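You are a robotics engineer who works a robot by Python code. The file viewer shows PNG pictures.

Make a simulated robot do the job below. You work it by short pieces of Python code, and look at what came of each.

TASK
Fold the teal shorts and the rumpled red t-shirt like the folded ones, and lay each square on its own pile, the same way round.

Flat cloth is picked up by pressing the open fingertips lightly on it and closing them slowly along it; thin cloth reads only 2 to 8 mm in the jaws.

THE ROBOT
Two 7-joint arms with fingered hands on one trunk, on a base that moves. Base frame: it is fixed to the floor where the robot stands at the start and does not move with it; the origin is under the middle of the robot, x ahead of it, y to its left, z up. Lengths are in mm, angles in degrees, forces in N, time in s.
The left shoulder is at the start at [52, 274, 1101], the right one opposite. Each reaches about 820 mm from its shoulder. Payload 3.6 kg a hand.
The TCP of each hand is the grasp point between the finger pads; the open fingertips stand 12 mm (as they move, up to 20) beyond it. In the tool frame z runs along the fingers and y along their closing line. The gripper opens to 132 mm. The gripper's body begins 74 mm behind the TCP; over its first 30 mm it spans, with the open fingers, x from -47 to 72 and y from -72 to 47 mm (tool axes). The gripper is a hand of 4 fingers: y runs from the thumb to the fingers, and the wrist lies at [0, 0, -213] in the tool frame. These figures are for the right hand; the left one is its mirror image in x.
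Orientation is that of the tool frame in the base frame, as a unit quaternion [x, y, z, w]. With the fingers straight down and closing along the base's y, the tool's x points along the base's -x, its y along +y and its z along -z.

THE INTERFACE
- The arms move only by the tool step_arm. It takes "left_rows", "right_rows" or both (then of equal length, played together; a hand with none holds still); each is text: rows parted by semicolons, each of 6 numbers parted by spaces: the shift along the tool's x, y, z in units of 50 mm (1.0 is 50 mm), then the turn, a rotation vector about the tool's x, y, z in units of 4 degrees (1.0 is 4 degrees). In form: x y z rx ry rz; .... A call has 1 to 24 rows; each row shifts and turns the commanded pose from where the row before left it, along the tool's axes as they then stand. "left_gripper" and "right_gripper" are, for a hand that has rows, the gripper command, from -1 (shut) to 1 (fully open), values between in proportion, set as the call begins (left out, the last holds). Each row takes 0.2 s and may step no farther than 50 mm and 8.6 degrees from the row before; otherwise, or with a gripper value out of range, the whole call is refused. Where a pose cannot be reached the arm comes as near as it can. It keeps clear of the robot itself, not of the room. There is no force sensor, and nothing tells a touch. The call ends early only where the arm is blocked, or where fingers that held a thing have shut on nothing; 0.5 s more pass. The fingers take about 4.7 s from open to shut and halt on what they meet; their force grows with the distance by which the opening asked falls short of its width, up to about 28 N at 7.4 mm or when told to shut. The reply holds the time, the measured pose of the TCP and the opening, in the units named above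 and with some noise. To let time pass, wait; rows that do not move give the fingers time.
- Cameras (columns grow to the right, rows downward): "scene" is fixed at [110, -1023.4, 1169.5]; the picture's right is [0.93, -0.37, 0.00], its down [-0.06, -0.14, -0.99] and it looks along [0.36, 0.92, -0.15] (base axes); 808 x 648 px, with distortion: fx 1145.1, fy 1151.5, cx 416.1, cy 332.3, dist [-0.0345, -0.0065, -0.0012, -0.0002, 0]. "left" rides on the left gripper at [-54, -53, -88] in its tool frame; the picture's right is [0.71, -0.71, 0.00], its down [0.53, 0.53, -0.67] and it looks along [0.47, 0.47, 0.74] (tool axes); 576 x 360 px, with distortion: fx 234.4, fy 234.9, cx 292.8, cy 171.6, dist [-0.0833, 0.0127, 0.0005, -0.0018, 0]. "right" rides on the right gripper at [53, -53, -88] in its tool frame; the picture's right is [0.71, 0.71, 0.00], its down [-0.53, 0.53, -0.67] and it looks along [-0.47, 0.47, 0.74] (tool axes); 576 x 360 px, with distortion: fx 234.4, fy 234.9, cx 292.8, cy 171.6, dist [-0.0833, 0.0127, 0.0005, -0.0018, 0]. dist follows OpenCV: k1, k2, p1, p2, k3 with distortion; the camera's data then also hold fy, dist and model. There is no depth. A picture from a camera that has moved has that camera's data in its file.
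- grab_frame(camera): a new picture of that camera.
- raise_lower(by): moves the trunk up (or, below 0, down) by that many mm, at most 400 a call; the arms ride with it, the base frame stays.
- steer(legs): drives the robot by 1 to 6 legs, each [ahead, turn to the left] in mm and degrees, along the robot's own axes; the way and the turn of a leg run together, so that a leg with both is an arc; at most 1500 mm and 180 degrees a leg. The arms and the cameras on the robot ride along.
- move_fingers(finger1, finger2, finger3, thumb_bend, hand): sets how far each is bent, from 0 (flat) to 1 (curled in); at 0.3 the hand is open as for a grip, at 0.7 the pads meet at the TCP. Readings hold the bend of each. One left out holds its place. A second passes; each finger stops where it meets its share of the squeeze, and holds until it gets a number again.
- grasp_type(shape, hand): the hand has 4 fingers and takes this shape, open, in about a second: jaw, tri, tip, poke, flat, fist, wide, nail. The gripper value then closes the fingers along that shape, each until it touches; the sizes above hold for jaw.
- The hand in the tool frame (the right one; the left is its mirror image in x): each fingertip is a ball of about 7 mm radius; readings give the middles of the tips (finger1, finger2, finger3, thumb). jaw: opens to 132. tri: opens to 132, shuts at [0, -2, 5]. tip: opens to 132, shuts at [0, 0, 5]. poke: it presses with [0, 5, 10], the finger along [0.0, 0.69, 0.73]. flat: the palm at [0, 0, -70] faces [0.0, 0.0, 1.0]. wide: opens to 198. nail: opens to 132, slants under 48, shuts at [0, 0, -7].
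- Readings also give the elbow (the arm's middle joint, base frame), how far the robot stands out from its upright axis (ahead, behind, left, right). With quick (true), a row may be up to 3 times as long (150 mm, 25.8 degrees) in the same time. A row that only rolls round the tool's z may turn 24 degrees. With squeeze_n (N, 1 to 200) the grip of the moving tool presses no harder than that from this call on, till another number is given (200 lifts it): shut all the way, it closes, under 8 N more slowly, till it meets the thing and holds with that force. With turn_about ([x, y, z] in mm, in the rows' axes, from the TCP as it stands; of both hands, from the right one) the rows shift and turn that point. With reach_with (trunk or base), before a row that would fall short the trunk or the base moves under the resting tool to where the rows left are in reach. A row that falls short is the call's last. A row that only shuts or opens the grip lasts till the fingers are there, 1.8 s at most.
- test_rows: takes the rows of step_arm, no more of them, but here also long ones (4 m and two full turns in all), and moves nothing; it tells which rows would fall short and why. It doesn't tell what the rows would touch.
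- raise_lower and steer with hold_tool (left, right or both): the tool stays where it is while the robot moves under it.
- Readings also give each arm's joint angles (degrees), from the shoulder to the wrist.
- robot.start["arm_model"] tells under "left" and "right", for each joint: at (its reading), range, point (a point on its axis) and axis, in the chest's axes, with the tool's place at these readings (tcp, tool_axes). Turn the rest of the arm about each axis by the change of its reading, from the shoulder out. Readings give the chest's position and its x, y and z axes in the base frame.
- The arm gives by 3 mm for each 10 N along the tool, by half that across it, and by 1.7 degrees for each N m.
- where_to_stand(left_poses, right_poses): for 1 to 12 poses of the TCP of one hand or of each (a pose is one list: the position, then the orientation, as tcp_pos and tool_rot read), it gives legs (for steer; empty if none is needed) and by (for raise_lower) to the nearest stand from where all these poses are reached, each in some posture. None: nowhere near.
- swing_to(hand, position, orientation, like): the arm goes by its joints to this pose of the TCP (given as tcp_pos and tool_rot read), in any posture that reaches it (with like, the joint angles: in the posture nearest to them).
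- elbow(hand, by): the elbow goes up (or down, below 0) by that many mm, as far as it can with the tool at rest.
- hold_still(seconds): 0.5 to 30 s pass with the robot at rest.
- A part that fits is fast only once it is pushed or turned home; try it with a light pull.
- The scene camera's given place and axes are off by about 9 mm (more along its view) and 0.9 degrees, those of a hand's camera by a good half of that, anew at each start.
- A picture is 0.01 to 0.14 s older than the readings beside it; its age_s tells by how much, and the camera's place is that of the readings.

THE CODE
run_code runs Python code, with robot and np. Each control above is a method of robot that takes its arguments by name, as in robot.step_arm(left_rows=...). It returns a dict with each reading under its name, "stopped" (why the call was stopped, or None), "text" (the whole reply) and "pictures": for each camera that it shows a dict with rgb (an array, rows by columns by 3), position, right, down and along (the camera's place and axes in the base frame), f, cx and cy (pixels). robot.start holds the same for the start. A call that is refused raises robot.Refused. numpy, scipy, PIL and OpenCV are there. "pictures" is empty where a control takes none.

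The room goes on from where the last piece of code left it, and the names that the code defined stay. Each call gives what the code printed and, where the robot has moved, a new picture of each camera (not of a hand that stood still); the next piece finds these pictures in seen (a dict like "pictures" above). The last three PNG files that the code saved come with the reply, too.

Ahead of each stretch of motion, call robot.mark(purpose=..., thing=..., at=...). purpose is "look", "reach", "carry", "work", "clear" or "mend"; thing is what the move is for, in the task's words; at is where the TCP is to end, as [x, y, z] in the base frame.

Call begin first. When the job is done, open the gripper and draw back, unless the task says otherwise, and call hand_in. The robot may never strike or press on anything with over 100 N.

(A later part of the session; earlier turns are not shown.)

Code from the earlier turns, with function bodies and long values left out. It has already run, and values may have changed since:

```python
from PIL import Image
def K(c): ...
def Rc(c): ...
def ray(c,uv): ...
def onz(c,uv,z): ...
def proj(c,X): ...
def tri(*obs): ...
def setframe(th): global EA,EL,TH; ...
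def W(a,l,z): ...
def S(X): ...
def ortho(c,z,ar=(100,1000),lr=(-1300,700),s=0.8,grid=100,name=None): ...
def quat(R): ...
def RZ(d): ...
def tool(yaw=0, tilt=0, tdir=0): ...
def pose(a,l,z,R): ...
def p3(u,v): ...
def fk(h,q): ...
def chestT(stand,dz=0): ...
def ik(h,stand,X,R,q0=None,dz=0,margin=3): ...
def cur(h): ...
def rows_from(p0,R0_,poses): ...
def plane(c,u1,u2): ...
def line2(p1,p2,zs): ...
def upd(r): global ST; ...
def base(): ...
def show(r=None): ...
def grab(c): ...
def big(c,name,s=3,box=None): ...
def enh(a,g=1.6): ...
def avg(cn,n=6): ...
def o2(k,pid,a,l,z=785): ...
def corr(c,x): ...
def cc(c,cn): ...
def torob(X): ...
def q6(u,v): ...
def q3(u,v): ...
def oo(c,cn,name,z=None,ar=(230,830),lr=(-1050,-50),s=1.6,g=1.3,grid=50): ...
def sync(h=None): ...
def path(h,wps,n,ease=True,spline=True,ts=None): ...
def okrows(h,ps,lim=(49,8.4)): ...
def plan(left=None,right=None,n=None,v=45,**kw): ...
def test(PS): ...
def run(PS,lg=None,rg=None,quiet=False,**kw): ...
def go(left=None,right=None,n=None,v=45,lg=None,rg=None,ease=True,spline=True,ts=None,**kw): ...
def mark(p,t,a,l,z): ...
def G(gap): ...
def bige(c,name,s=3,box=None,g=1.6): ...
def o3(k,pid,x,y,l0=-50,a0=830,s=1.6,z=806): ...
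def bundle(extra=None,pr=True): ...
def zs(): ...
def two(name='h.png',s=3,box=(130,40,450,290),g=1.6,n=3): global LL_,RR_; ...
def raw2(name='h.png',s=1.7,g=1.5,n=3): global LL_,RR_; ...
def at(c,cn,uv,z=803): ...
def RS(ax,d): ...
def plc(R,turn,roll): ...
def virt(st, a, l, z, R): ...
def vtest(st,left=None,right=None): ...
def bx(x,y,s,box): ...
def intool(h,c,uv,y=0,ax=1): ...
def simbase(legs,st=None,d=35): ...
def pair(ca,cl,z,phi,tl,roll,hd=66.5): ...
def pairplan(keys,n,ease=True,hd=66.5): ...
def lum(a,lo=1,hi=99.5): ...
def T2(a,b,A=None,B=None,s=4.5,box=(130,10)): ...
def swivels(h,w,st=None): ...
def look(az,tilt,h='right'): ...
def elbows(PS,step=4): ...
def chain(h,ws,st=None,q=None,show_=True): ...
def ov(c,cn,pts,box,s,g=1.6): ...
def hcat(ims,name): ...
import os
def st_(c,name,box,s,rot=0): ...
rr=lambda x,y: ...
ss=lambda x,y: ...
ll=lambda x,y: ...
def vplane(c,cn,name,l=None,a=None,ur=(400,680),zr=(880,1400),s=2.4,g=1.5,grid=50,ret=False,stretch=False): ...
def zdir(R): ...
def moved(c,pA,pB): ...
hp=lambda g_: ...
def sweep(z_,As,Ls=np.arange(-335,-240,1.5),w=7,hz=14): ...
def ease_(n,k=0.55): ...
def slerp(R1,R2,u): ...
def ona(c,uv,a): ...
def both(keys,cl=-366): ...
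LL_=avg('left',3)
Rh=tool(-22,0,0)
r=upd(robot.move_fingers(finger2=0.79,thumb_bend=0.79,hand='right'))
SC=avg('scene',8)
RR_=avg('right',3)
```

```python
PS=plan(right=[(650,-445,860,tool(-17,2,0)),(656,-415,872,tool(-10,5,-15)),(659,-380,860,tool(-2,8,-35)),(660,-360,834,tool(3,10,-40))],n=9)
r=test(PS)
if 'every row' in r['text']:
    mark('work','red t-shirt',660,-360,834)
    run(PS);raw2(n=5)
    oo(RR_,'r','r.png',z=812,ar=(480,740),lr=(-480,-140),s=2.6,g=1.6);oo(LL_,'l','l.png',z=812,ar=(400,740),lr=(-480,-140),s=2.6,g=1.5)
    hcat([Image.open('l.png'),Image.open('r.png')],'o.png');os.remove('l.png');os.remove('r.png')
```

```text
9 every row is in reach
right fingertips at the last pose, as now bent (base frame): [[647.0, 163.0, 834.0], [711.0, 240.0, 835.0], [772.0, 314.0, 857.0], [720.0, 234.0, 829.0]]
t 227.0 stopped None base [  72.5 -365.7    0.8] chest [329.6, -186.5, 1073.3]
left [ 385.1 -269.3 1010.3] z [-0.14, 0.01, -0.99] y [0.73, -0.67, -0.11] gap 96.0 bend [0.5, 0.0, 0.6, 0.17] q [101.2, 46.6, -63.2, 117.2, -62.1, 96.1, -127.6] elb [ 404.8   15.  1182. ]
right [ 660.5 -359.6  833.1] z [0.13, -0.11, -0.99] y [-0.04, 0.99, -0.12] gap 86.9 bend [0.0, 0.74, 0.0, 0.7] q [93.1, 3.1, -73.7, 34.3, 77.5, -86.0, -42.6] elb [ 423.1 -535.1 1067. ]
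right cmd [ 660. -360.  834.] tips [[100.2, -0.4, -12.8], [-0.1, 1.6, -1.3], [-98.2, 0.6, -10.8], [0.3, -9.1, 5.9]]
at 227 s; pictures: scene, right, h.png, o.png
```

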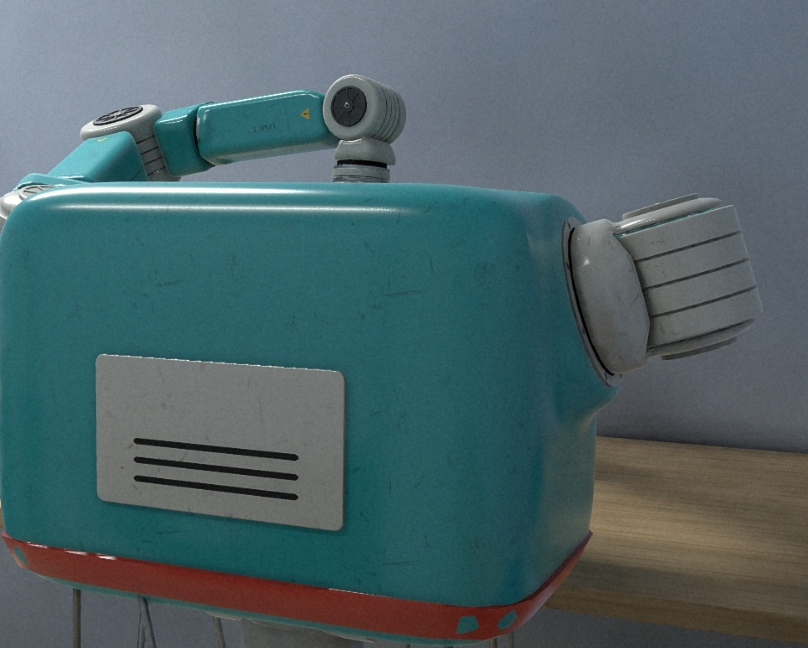

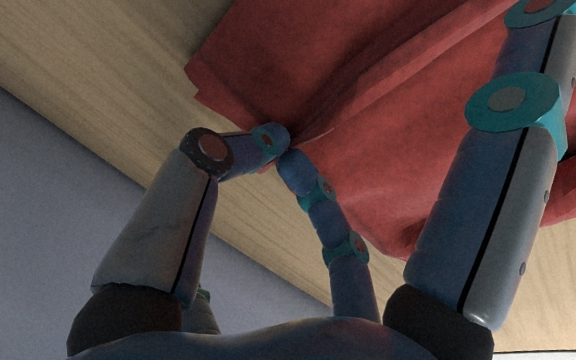

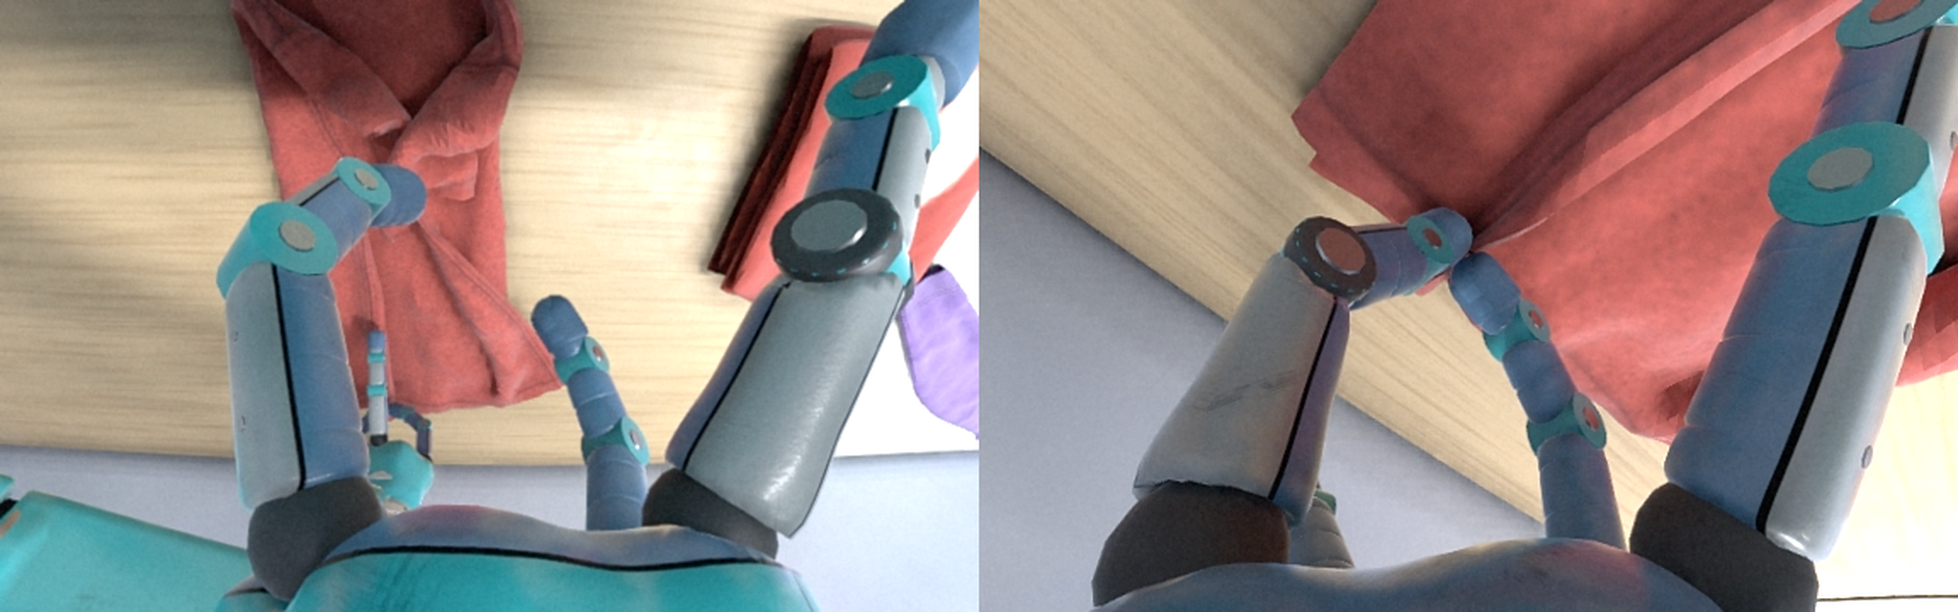

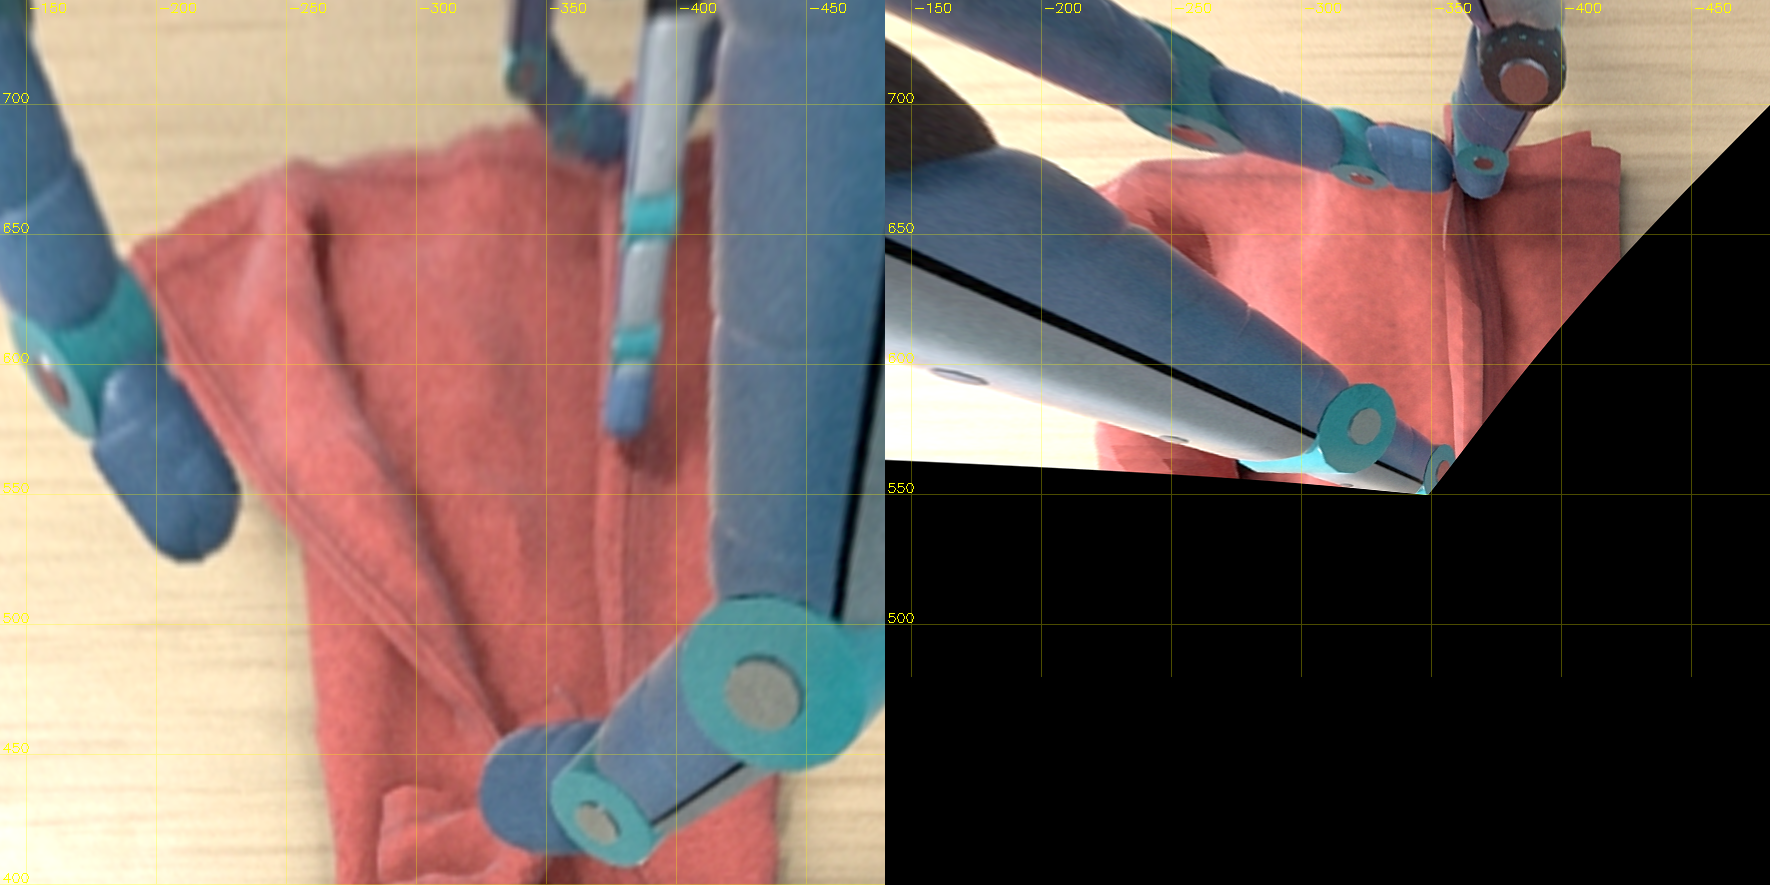

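```python
go(right=[(660,-355,825,tool(3,10,-40))],n=2,quiet=True)
mark('clear','red t-shirt',620,-500,940)
upd(robot.move_fingers(finger2=0.55,thumb_bend=0.6,hand='right'))
PS=plan(right=[(660,-353,850,tool(3,9,-30)),(650,-400,910,tool(3,5,0)),(615,-510,950,tool(3,6,70))],
        left=[(410,-260,1010,tool(-105,6,170)),(470,-235,1010,tool(-45,3,170)),(560,-225,990,tool(28,0,0))],n=20,ts=[.2,.55,1])
r=test(PS);elbows(PS,10)
if 'every row' in r['text']:
    mark('reach','red t-shirt',629,-212,812)
    run(PS);raw2(n=5)
    oo(RR_,'r','r.png',z=812,ar=(240,720),lr=(-520,-140),s=2.4,g=1.5);oo(LL_,'l','l.png',z=815,ar=(240,720),lr=(-520,-140),s=2.4,g=1.7)
    hcat([Image.open('l.png'),Image.open('r.png')],'o.png');os.remove('l.png');os.remove('r.png')
```

```text
27 every row is in reach
left fingertips at the last pose, as now bent (base frame): [[556.0, 296.0, 985.0], [451.0, 283.0, 1002.0], [539.0, 236.0, 985.0], [644.0, 231.0, 1005.0]]
right fingertips at the last pose, as now bent (base frame): [[729.0, 27.0, 958.0], [768.0, 125.0, 947.0], [855.0, 179.0, 964.0], [809.0, 90.0, 942.0]]
left 0 [105.  51. -71. 112. -64.  93. -87.] [ 393.   32. 1202.]
left 0 [109.  51. -83.  98. -66.  88. -28.] [ 388.   30. 1217.]
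left 0 [110.  48. -88.  89. -67.  85.  -1.] [ 396.   13. 1215.]
right 0 [ 94.  10. -70.  45.  80. -89. -40.] [ 437. -566. 1084.]
right 0 [ 91.  33. -65.  70.  88. -94. -36.] [ 443. -686. 1108.]
right 0 [ 87.  44. -62.  82.  92. -95. -37.] [ 426. -750. 1108.]
t 235.3 stopped None base [  72.5 -365.7    0.8] chest [329.6, -186.8, 1074.2]
left [ 560.4 -225.1  989.3] z [0.0, 0.0, -1.0] y [-0.47, 0.88, 0.0] gap 96.0 bend [0.5, 0.0, 0.6, 0.17] q [110.1, 48.5, -88.3, 89.5, -67.4, 85.3, -1.7] elb [ 394.    11.9 1217.2]
right [ 615.1 -510.1  949.6] z [0.03, 0.1, -0.99] y [-0.06, 0.99, 0.1] gap 88.9 bend [0.0, 0.55, 0.0, 0.6] q [87.3, 43.1, -60.9, 80.7, 91.7, -95.2, -36.9] elb [ 424.9 -750.1 1107.9]
left cmd [ 560. -225.  990.] tips [[-39.6, 0.3, 4.5], [-0.3, 98.4, -11.5], [23.6, 0.3, 4.7], [0.7, -102.1, -15.0]]
right cmd [ 615. -510.  950.] tips [[100.2, -0.4, -12.8], [-0.5, 32.6, 4.7], [-98.2, 0.6, -10.8], [0.0, -22.9, 5.4]]
at 235 s; pictures: scene, right, left, h.png, o.png
```

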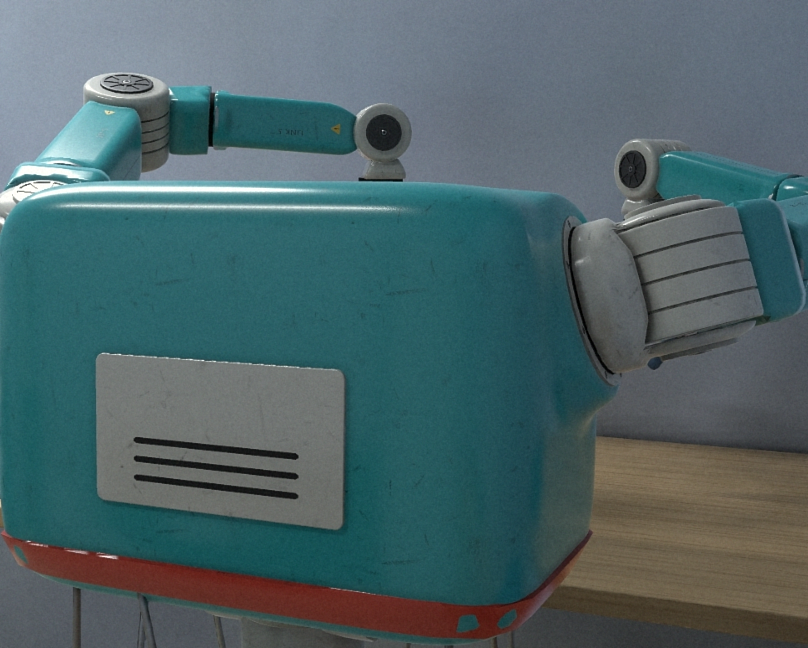

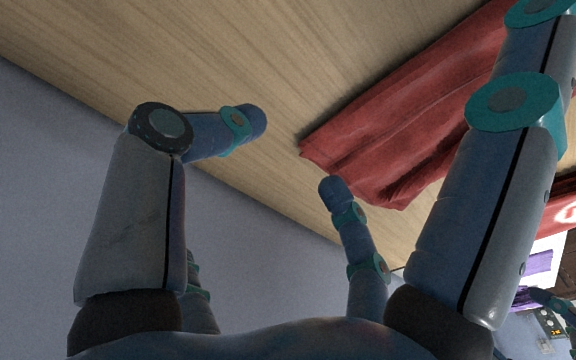

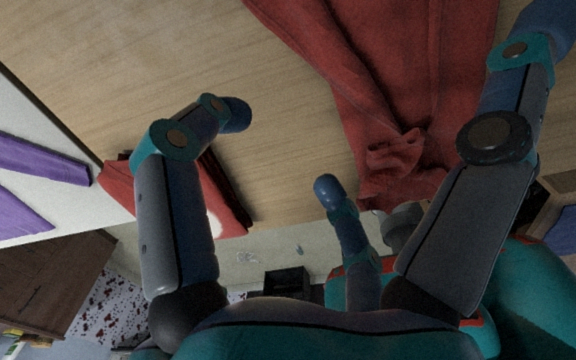

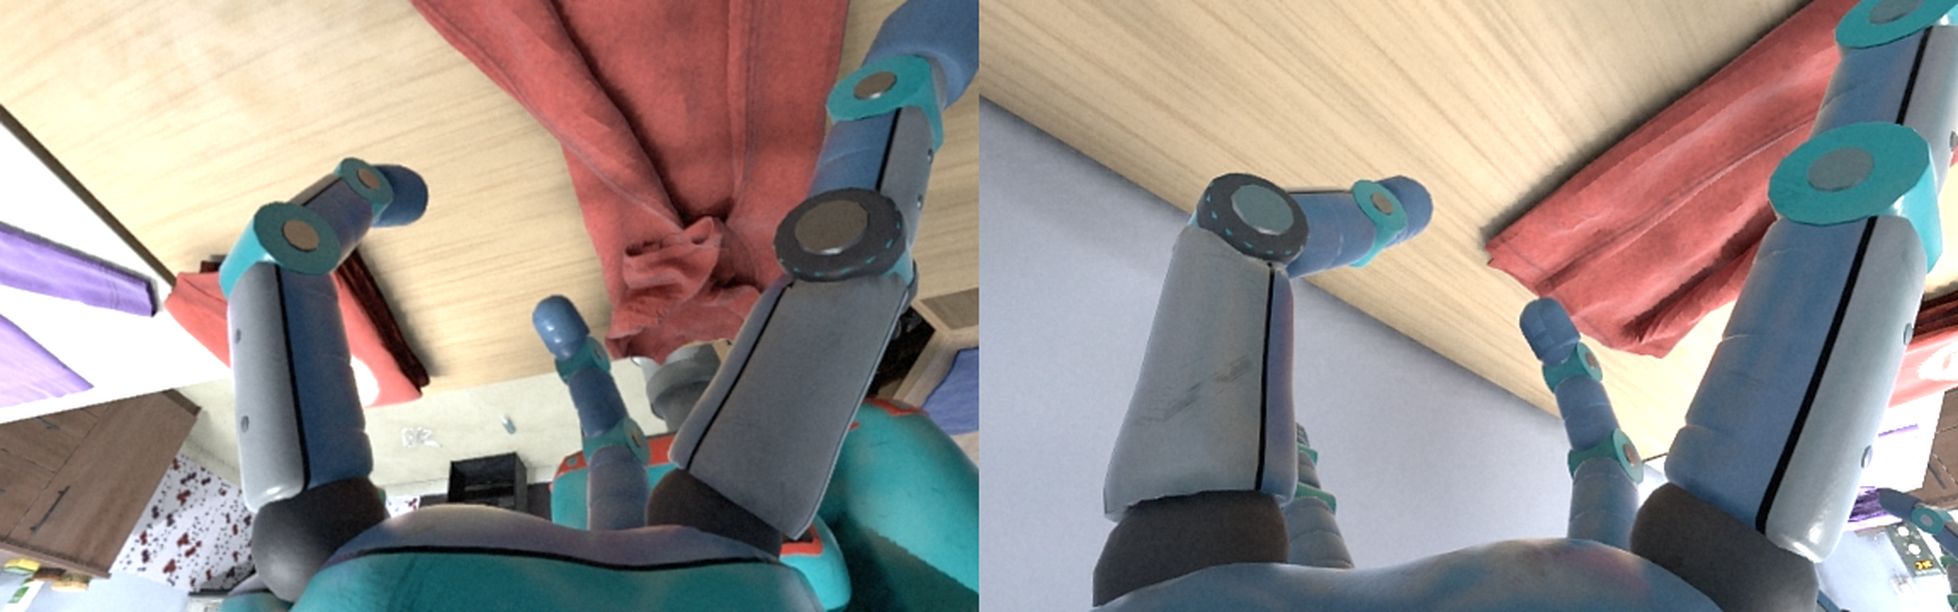

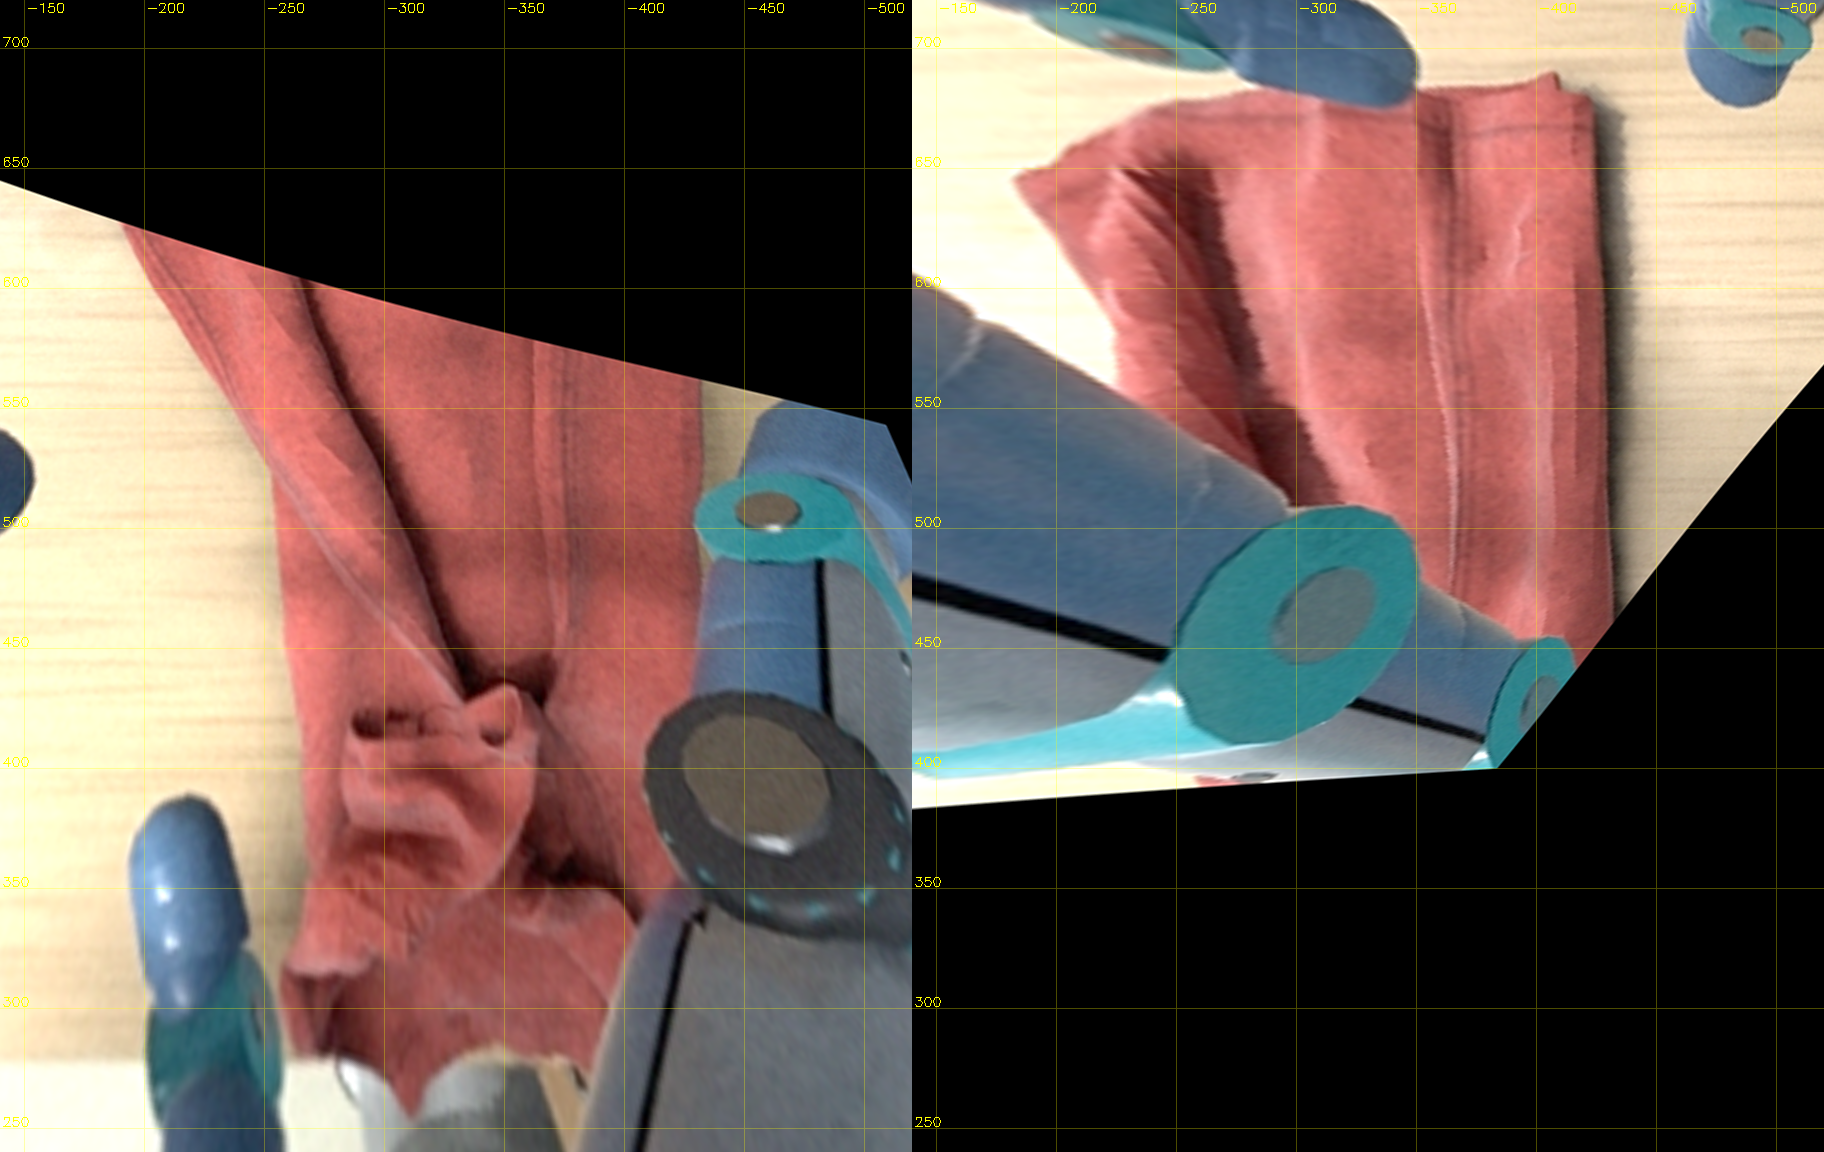

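```python
Rh=tool(31,0,0)
upd(robot.move_fingers(finger1=0.0,finger3=0.0,finger2=0.59,thumb_bend=0.59,hand='left'))
go(left=[(622,-206,880,Rh),(629,-204,832,Rh),(630,-204,812,Rh)],n=9)
LL_=avg('left',3);bige(LL_,'l.png',2.4,None,1.7)
chain('left',[(640,-222,860,tool(24,2,0)),(652,-255,872,tool(15,4,15)),(657,-310,828,tool(3,8,40))])
```

```text
t 238.8 stopped None base [  72.5 -365.7    0.8] chest [329.2, -187.1, 1073.9]
left [ 630.4 -205.4  814.3] z [0.0, -0.01, -1.0] y [-0.51, 0.86, -0.01] gap 89.0 bend [0.0, 0.59, 0.06, 0.59] q [93.6, 37.6, -95.5, 71.2, -76.7, 71.2, -10.4] elb [ 426.9  -14.9 1114.1]
right [ 614.7 -510.   950.1] z [0.03, 0.1, -0.99] y [-0.06, 0.99, 0.1] gap 88.9 bend [0.0, 0.55, 0.0, 0.6] q [87.4, 43.1, -60.8, 80.7, 91.8, -95.2, -37.0] elb [ 425.4 -749.5 1107. ]
left cmd [ 630. -204.  812.] tips [[-100.2, -0.7, -13.3], [-0.2, 24.6, 5.4], [95.7, 0.0, -10.1], [0.4, -23.6, 5.3]]
   l [ 640 -222  860] err 0 [ 98.  36. -94.  70. -76.  75. -16.] elb [ 429.  -26. 1135.] wr [ 633. -222. 1073.]
   l [ 652 -255  872] err 0 [100.  30. -93.  64. -77.  76. -24.] elb [ 434.  -60. 1137.] wr [ 638. -259. 1084.]
   l [ 657 -310  828] err 0 [ 98.  16. -95.  52. -81.  75. -34.] elb [ 436. -129. 1104.] wr [ 634. -329. 1039.]
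at 239 s; pictures: scene, left, l.png
```

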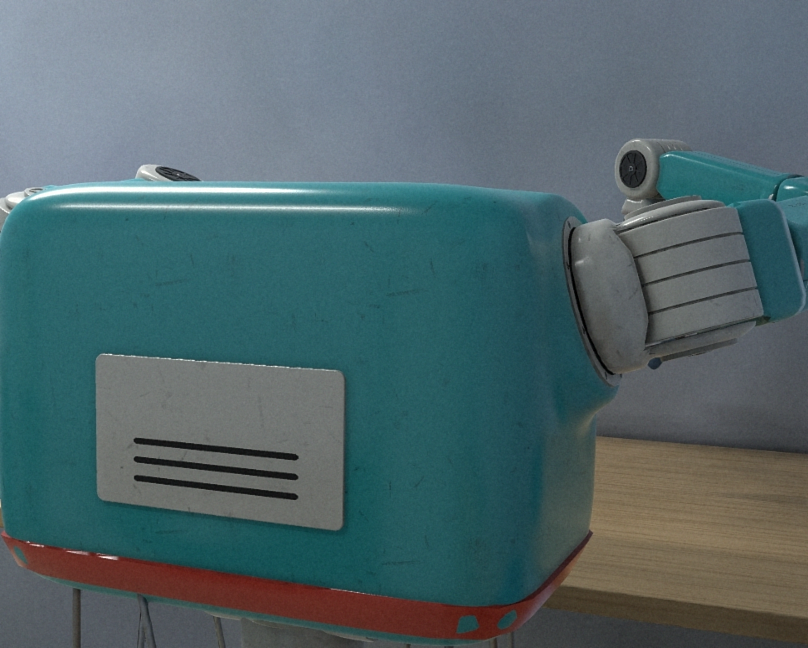

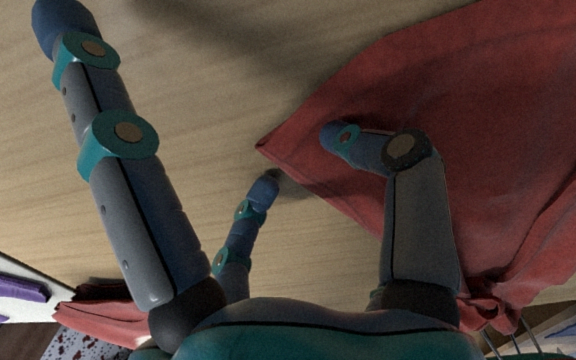

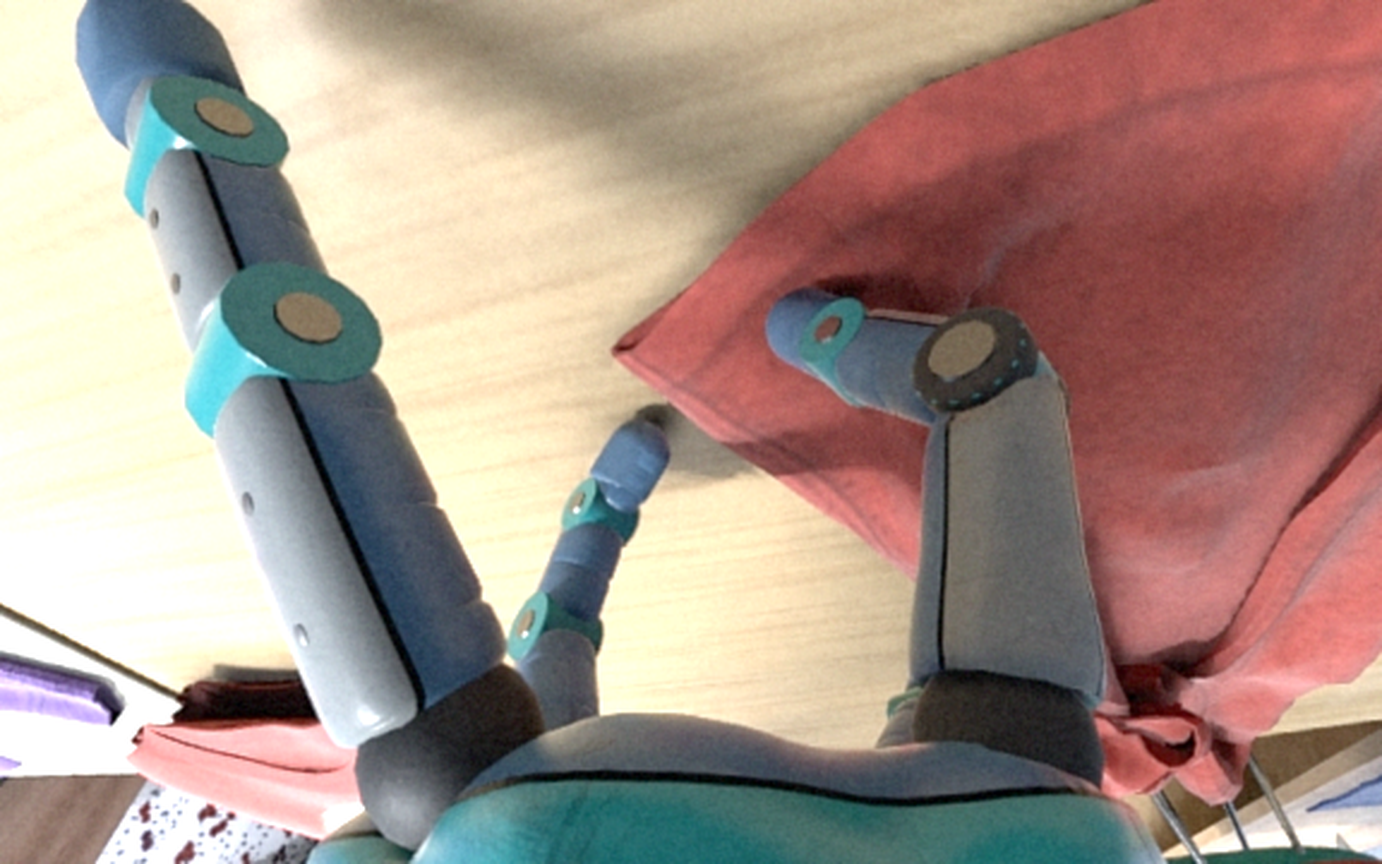

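```python
r=upd(robot.move_fingers(finger2=0.66,thumb_bend=0.66,hand='left'))
r=upd(robot.move_fingers(finger2=0.79,thumb_bend=0.79,hand='left'));print(r['left_bend'],r['left_fingertips'])
LL_=avg('left',3);bige(LL_,'l.png',2.4,None,1.7)
```

```text
[0.0, 0.69, 0.06, 0.68] [[-100.2, -0.7, -13.3], [0.2, 9.6, 3.3], [95.7, 0.0, -10.1], [-0.4, -4.5, 3.0]]
at 241 s; pictures: scene, left, l.png
```

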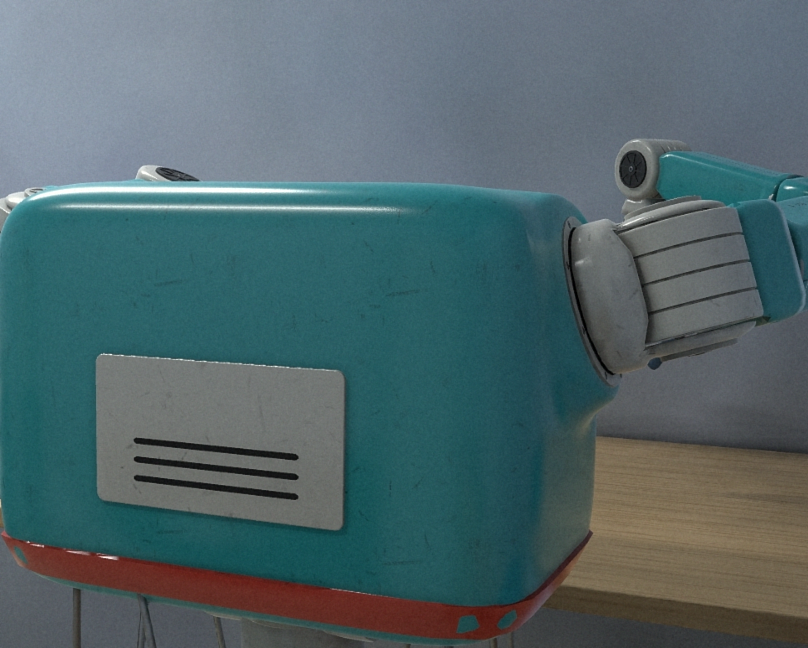

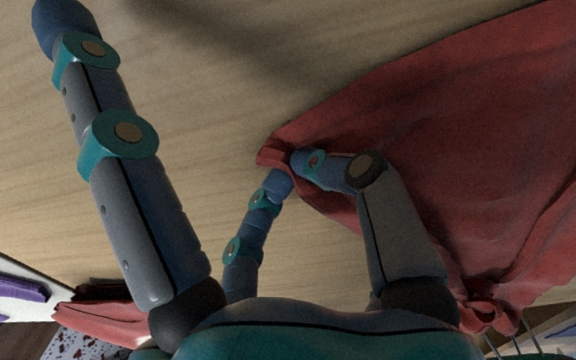

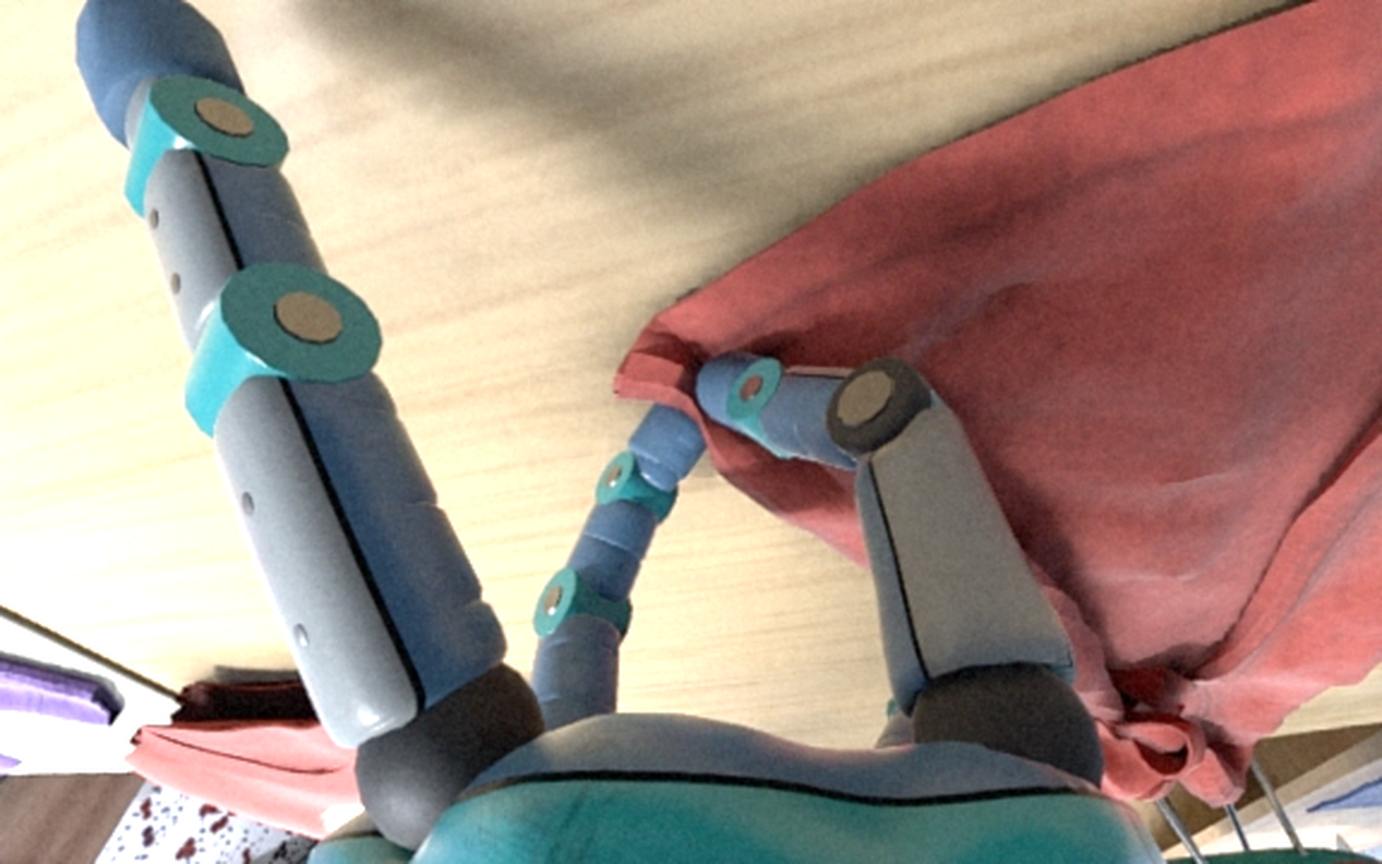

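```python
PS=plan(left=[(635,-210,840,tool(28,1,0)),(643,-228,858,tool(22,3,10)),(651,-257,864,tool(14,5,25)),(655,-288,852,tool(7,8,45)),(656,-304,830,tool(3,11,55))],n=10)
r=test(PS)
if 'every row' in r['text']:
    mark('work','red t-shirt',656,-304,830)
    run(PS);raw2(n=5)
    oo(RR_,'r','r.png',z=812,ar=(400,740),lr=(-480,-140),s=2.6,g=1.6);oo(LL_,'l','l.png',z=812,ar=(400,740),lr=(-480,-140),s=2.6,g=1.5)
    hcat([Image.open('l.png'),Image.open('r.png')],'o.png');os.remove('l.png');os.remove('r.png')
```

```text
10 every row is in reach
left fingertips at the last pose, as now bent (base frame): [[734.0, 347.0, 855.0], [661.0, 280.0, 829.0], [607.0, 199.0, 829.0], [672.0, 272.0, 826.0]]
t 243.1 stopped None base [  72.5 -365.7    0.8] chest [329.4, -186.5, 1073.8]
left [ 655.2 -304.5  830. ] z [0.11, 0.15, -0.98] y [-0.06, 0.99, 0.14] gap 86.0 bend [0.0, 0.69, 0.06, 0.68] q [98.8, 16.0, -96.1, 51.4, -82.0, 78.0, -33.3] elb [ 433.5 -135.3 1107.9]
right [ 615.2 -509.6  949.7] z [0.03, 0.1, -0.99] y [-0.06, 0.99, 0.1] gap 88.9 bend [0.0, 0.55, 0.0, 0.6] q [87.4, 43.1, -60.8, 80.7, 91.8, -95.2, -36.9] elb [ 425.4 -749.5 1107. ]
left cmd [ 656. -304.  830.] tips [[-100.2, -0.7, -13.3], [0.2, 9.6, 3.3], [95.7, 0.0, -10.1], [-0.4, -4.5, 3.0]]
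at 243 s; pictures: scene, left, h.png, o.png
```

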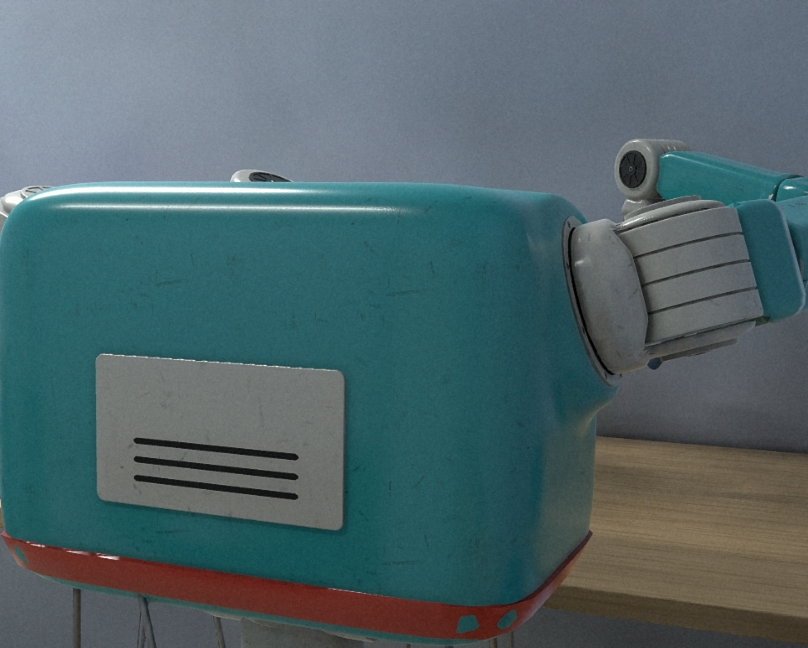

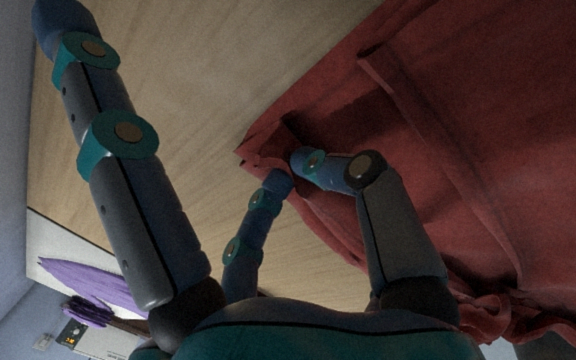

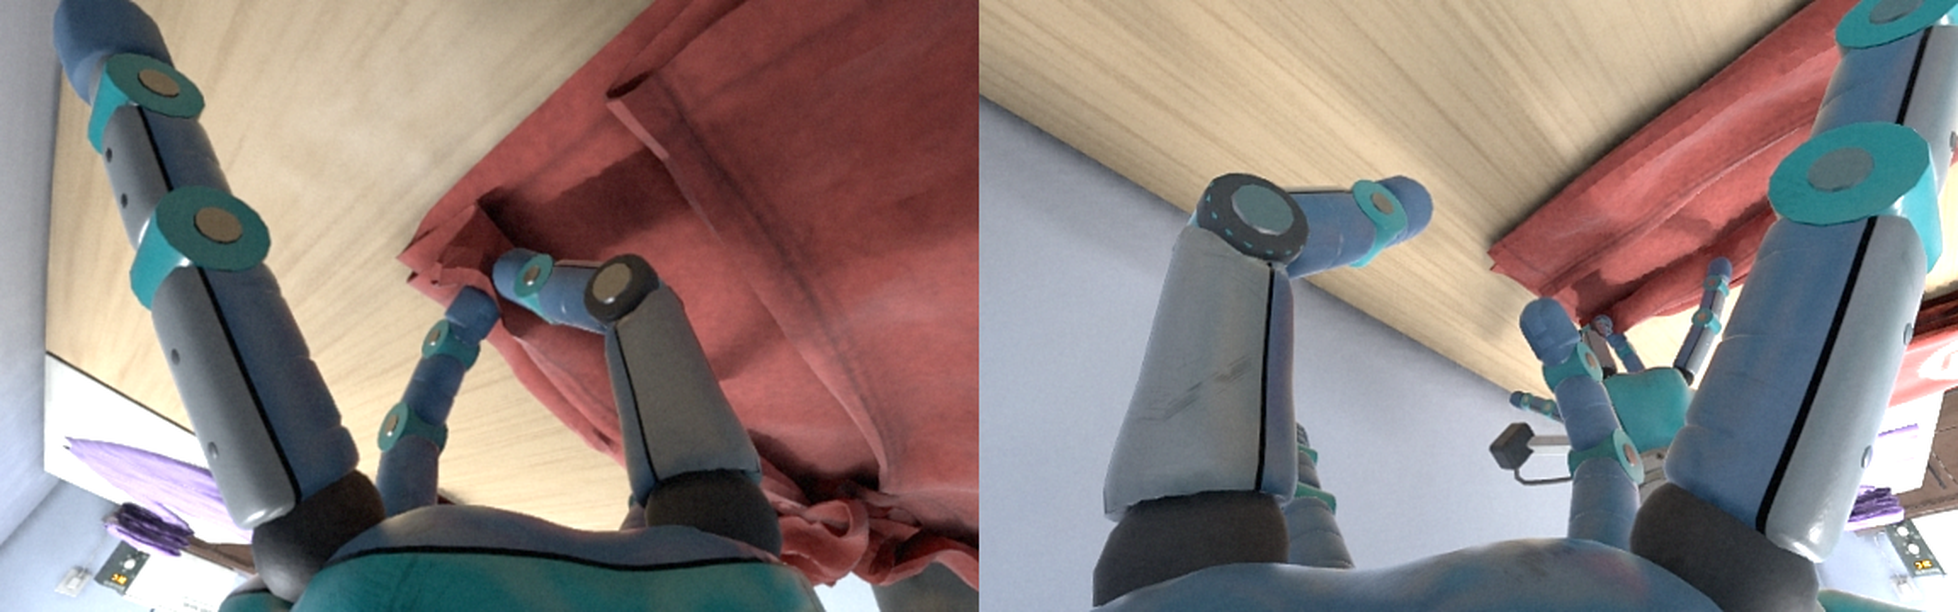

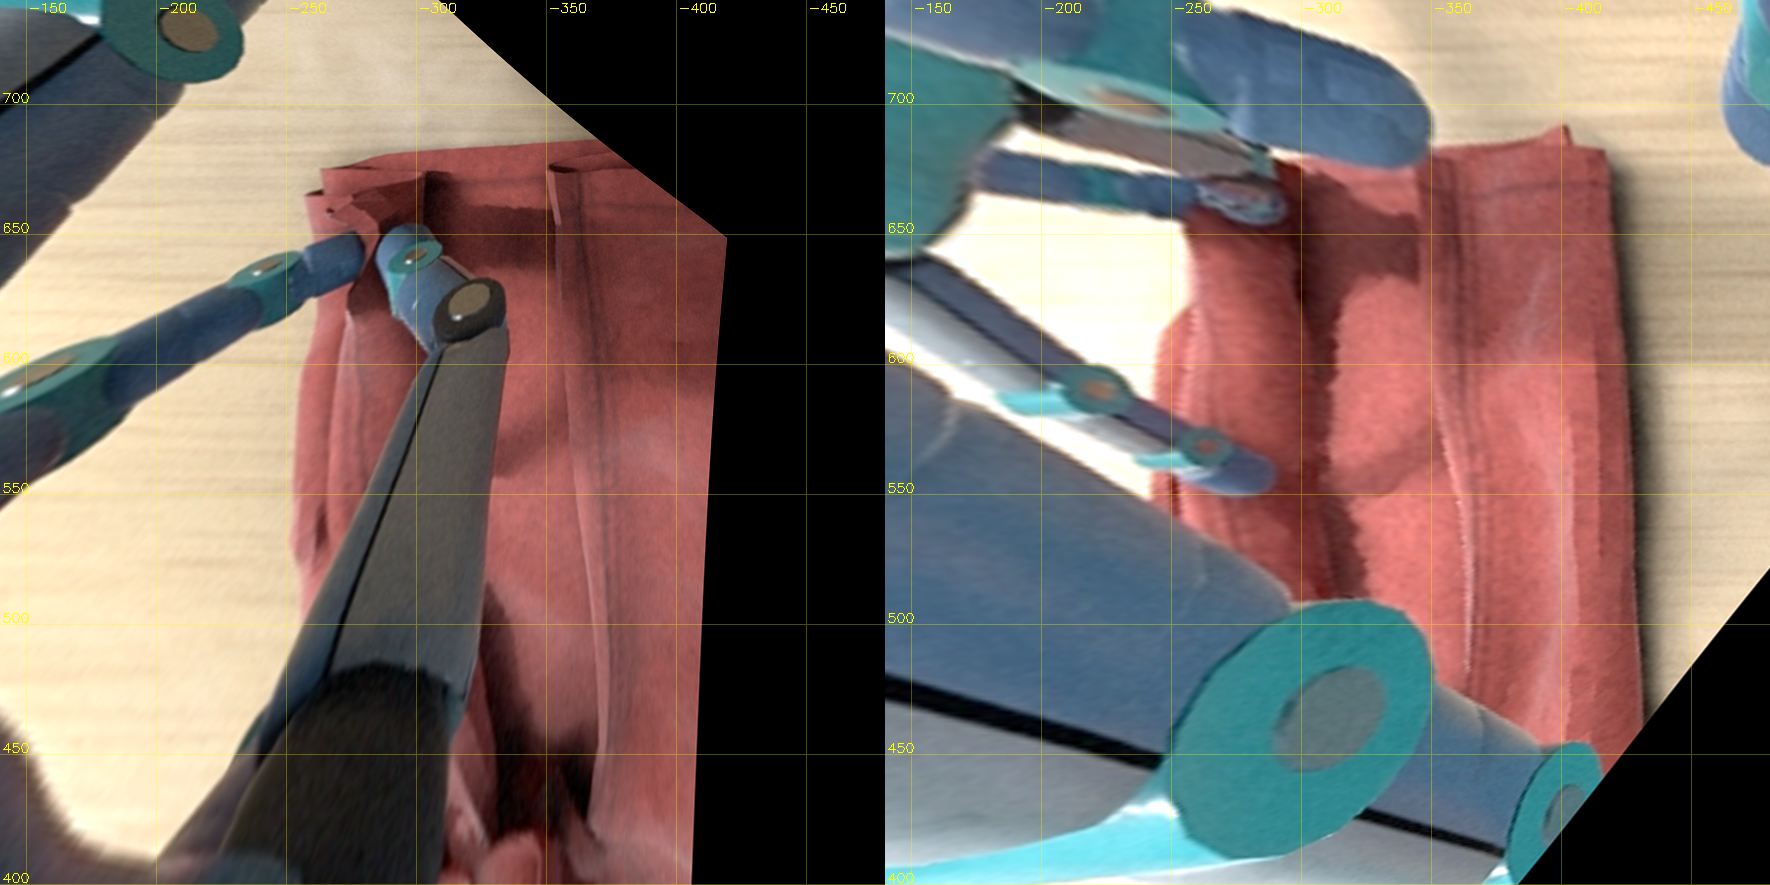

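```python
PS=plan(left=[(660,-312,850,tool(3,12,85)),(662,-326,836,tool(3,14,88))],n=5)
r=test(PS)
if 'every row' in r['text']:
    run(PS);raw2(n=5)
    oo(RR_,'r','r.png',z=812,ar=(400,740),lr=(-480,-140),s=2.6,g=1.6);oo(LL_,'l','l.png',z=812,ar=(400,740),lr=(-480,-140),s=2.6,g=1.5)
    hcat([Image.open('l.png'),Image.open('r.png')],'o.png');os.remove('l.png');os.remove('r.png')
```

```text
5 left hand would fall short: row 5 (row 5: the arm is stretched; short by 11.0 mm and 1.0 degrees; the last pose is in reach with the trunk moved by -50.0 mm; with reach_with the robot looks for a place from which the rows are in reach)
left fingertips at the last pose, as now bent (base frame): [[755.0, 337.0, 851.0], [681.0, 270.0, 836.0], [629.0, 188.0, 844.0], [691.0, 261.0, 832.0]]
at 243 s; pictures: scene
```

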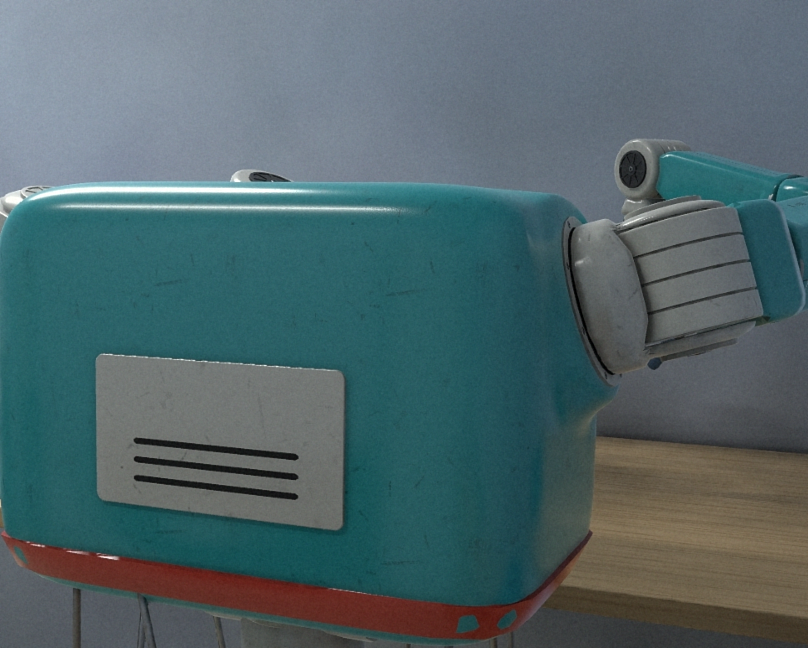

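```python
PS=plan(left=[(659,-312,850,tool(3,6,60)),(661,-324,838,tool(3,5,50))],n=5)
r=test(PS)
if 'every row' in r['text']:
    run(PS);raw2(n=5)
    oo(RR_,'r','r.png',z=812,ar=(400,740),lr=(-480,-140),s=2.6,g=1.6);oo(LL_,'l','l.png',z=812,ar=(400,740),lr=(-480,-140),s=2.6,g=1.5)
    hcat([Image.open('l.png'),Image.open('r.png')],'o.png');os.remove('l.png');os.remove('r.png')
```

```text
5 every row is in reach
left fingertips at the last pose, as now bent (base frame): [[751.0, 339.0, 857.0], [679.0, 270.0, 836.0], [625.0, 190.0, 842.0], [690.0, 261.0, 835.0]]
t 244.5 stopped None base [  72.5 -365.7    0.8] chest [329.3, -186.5, 1073.8]
left [ 659.8 -324.6  837.9] z [0.06, 0.06, -1.0] y [-0.06, 1.0, 0.06] gap 86.0 bend [0.0, 0.69, 0.06, 0.68] q [98.1, 13.1, -92.5, 43.4, -78.3, 79.0, -39.1] elb [ 431.5 -149.7 1100.9]
right [ 615.2 -509.5  949.7] z [0.03, 0.1, -0.99] y [-0.06, 0.99, 0.1] gap 88.9 bend [0.0, 0.55, 0.0, 0.6] q [87.4, 43.1, -60.8, 80.7, 91.8, -95.2, -36.9] elb [ 425.4 -749.5 1107. ]
left cmd [ 661. -324.  838.] tips [[-100.2, -0.7, -13.3], [0.2, 9.6, 3.3], [95.7, 0.0, -10.1], [-0.4, -4.5, 3.0]]
at 245 s; pictures: scene, left, h.png, o.png
```

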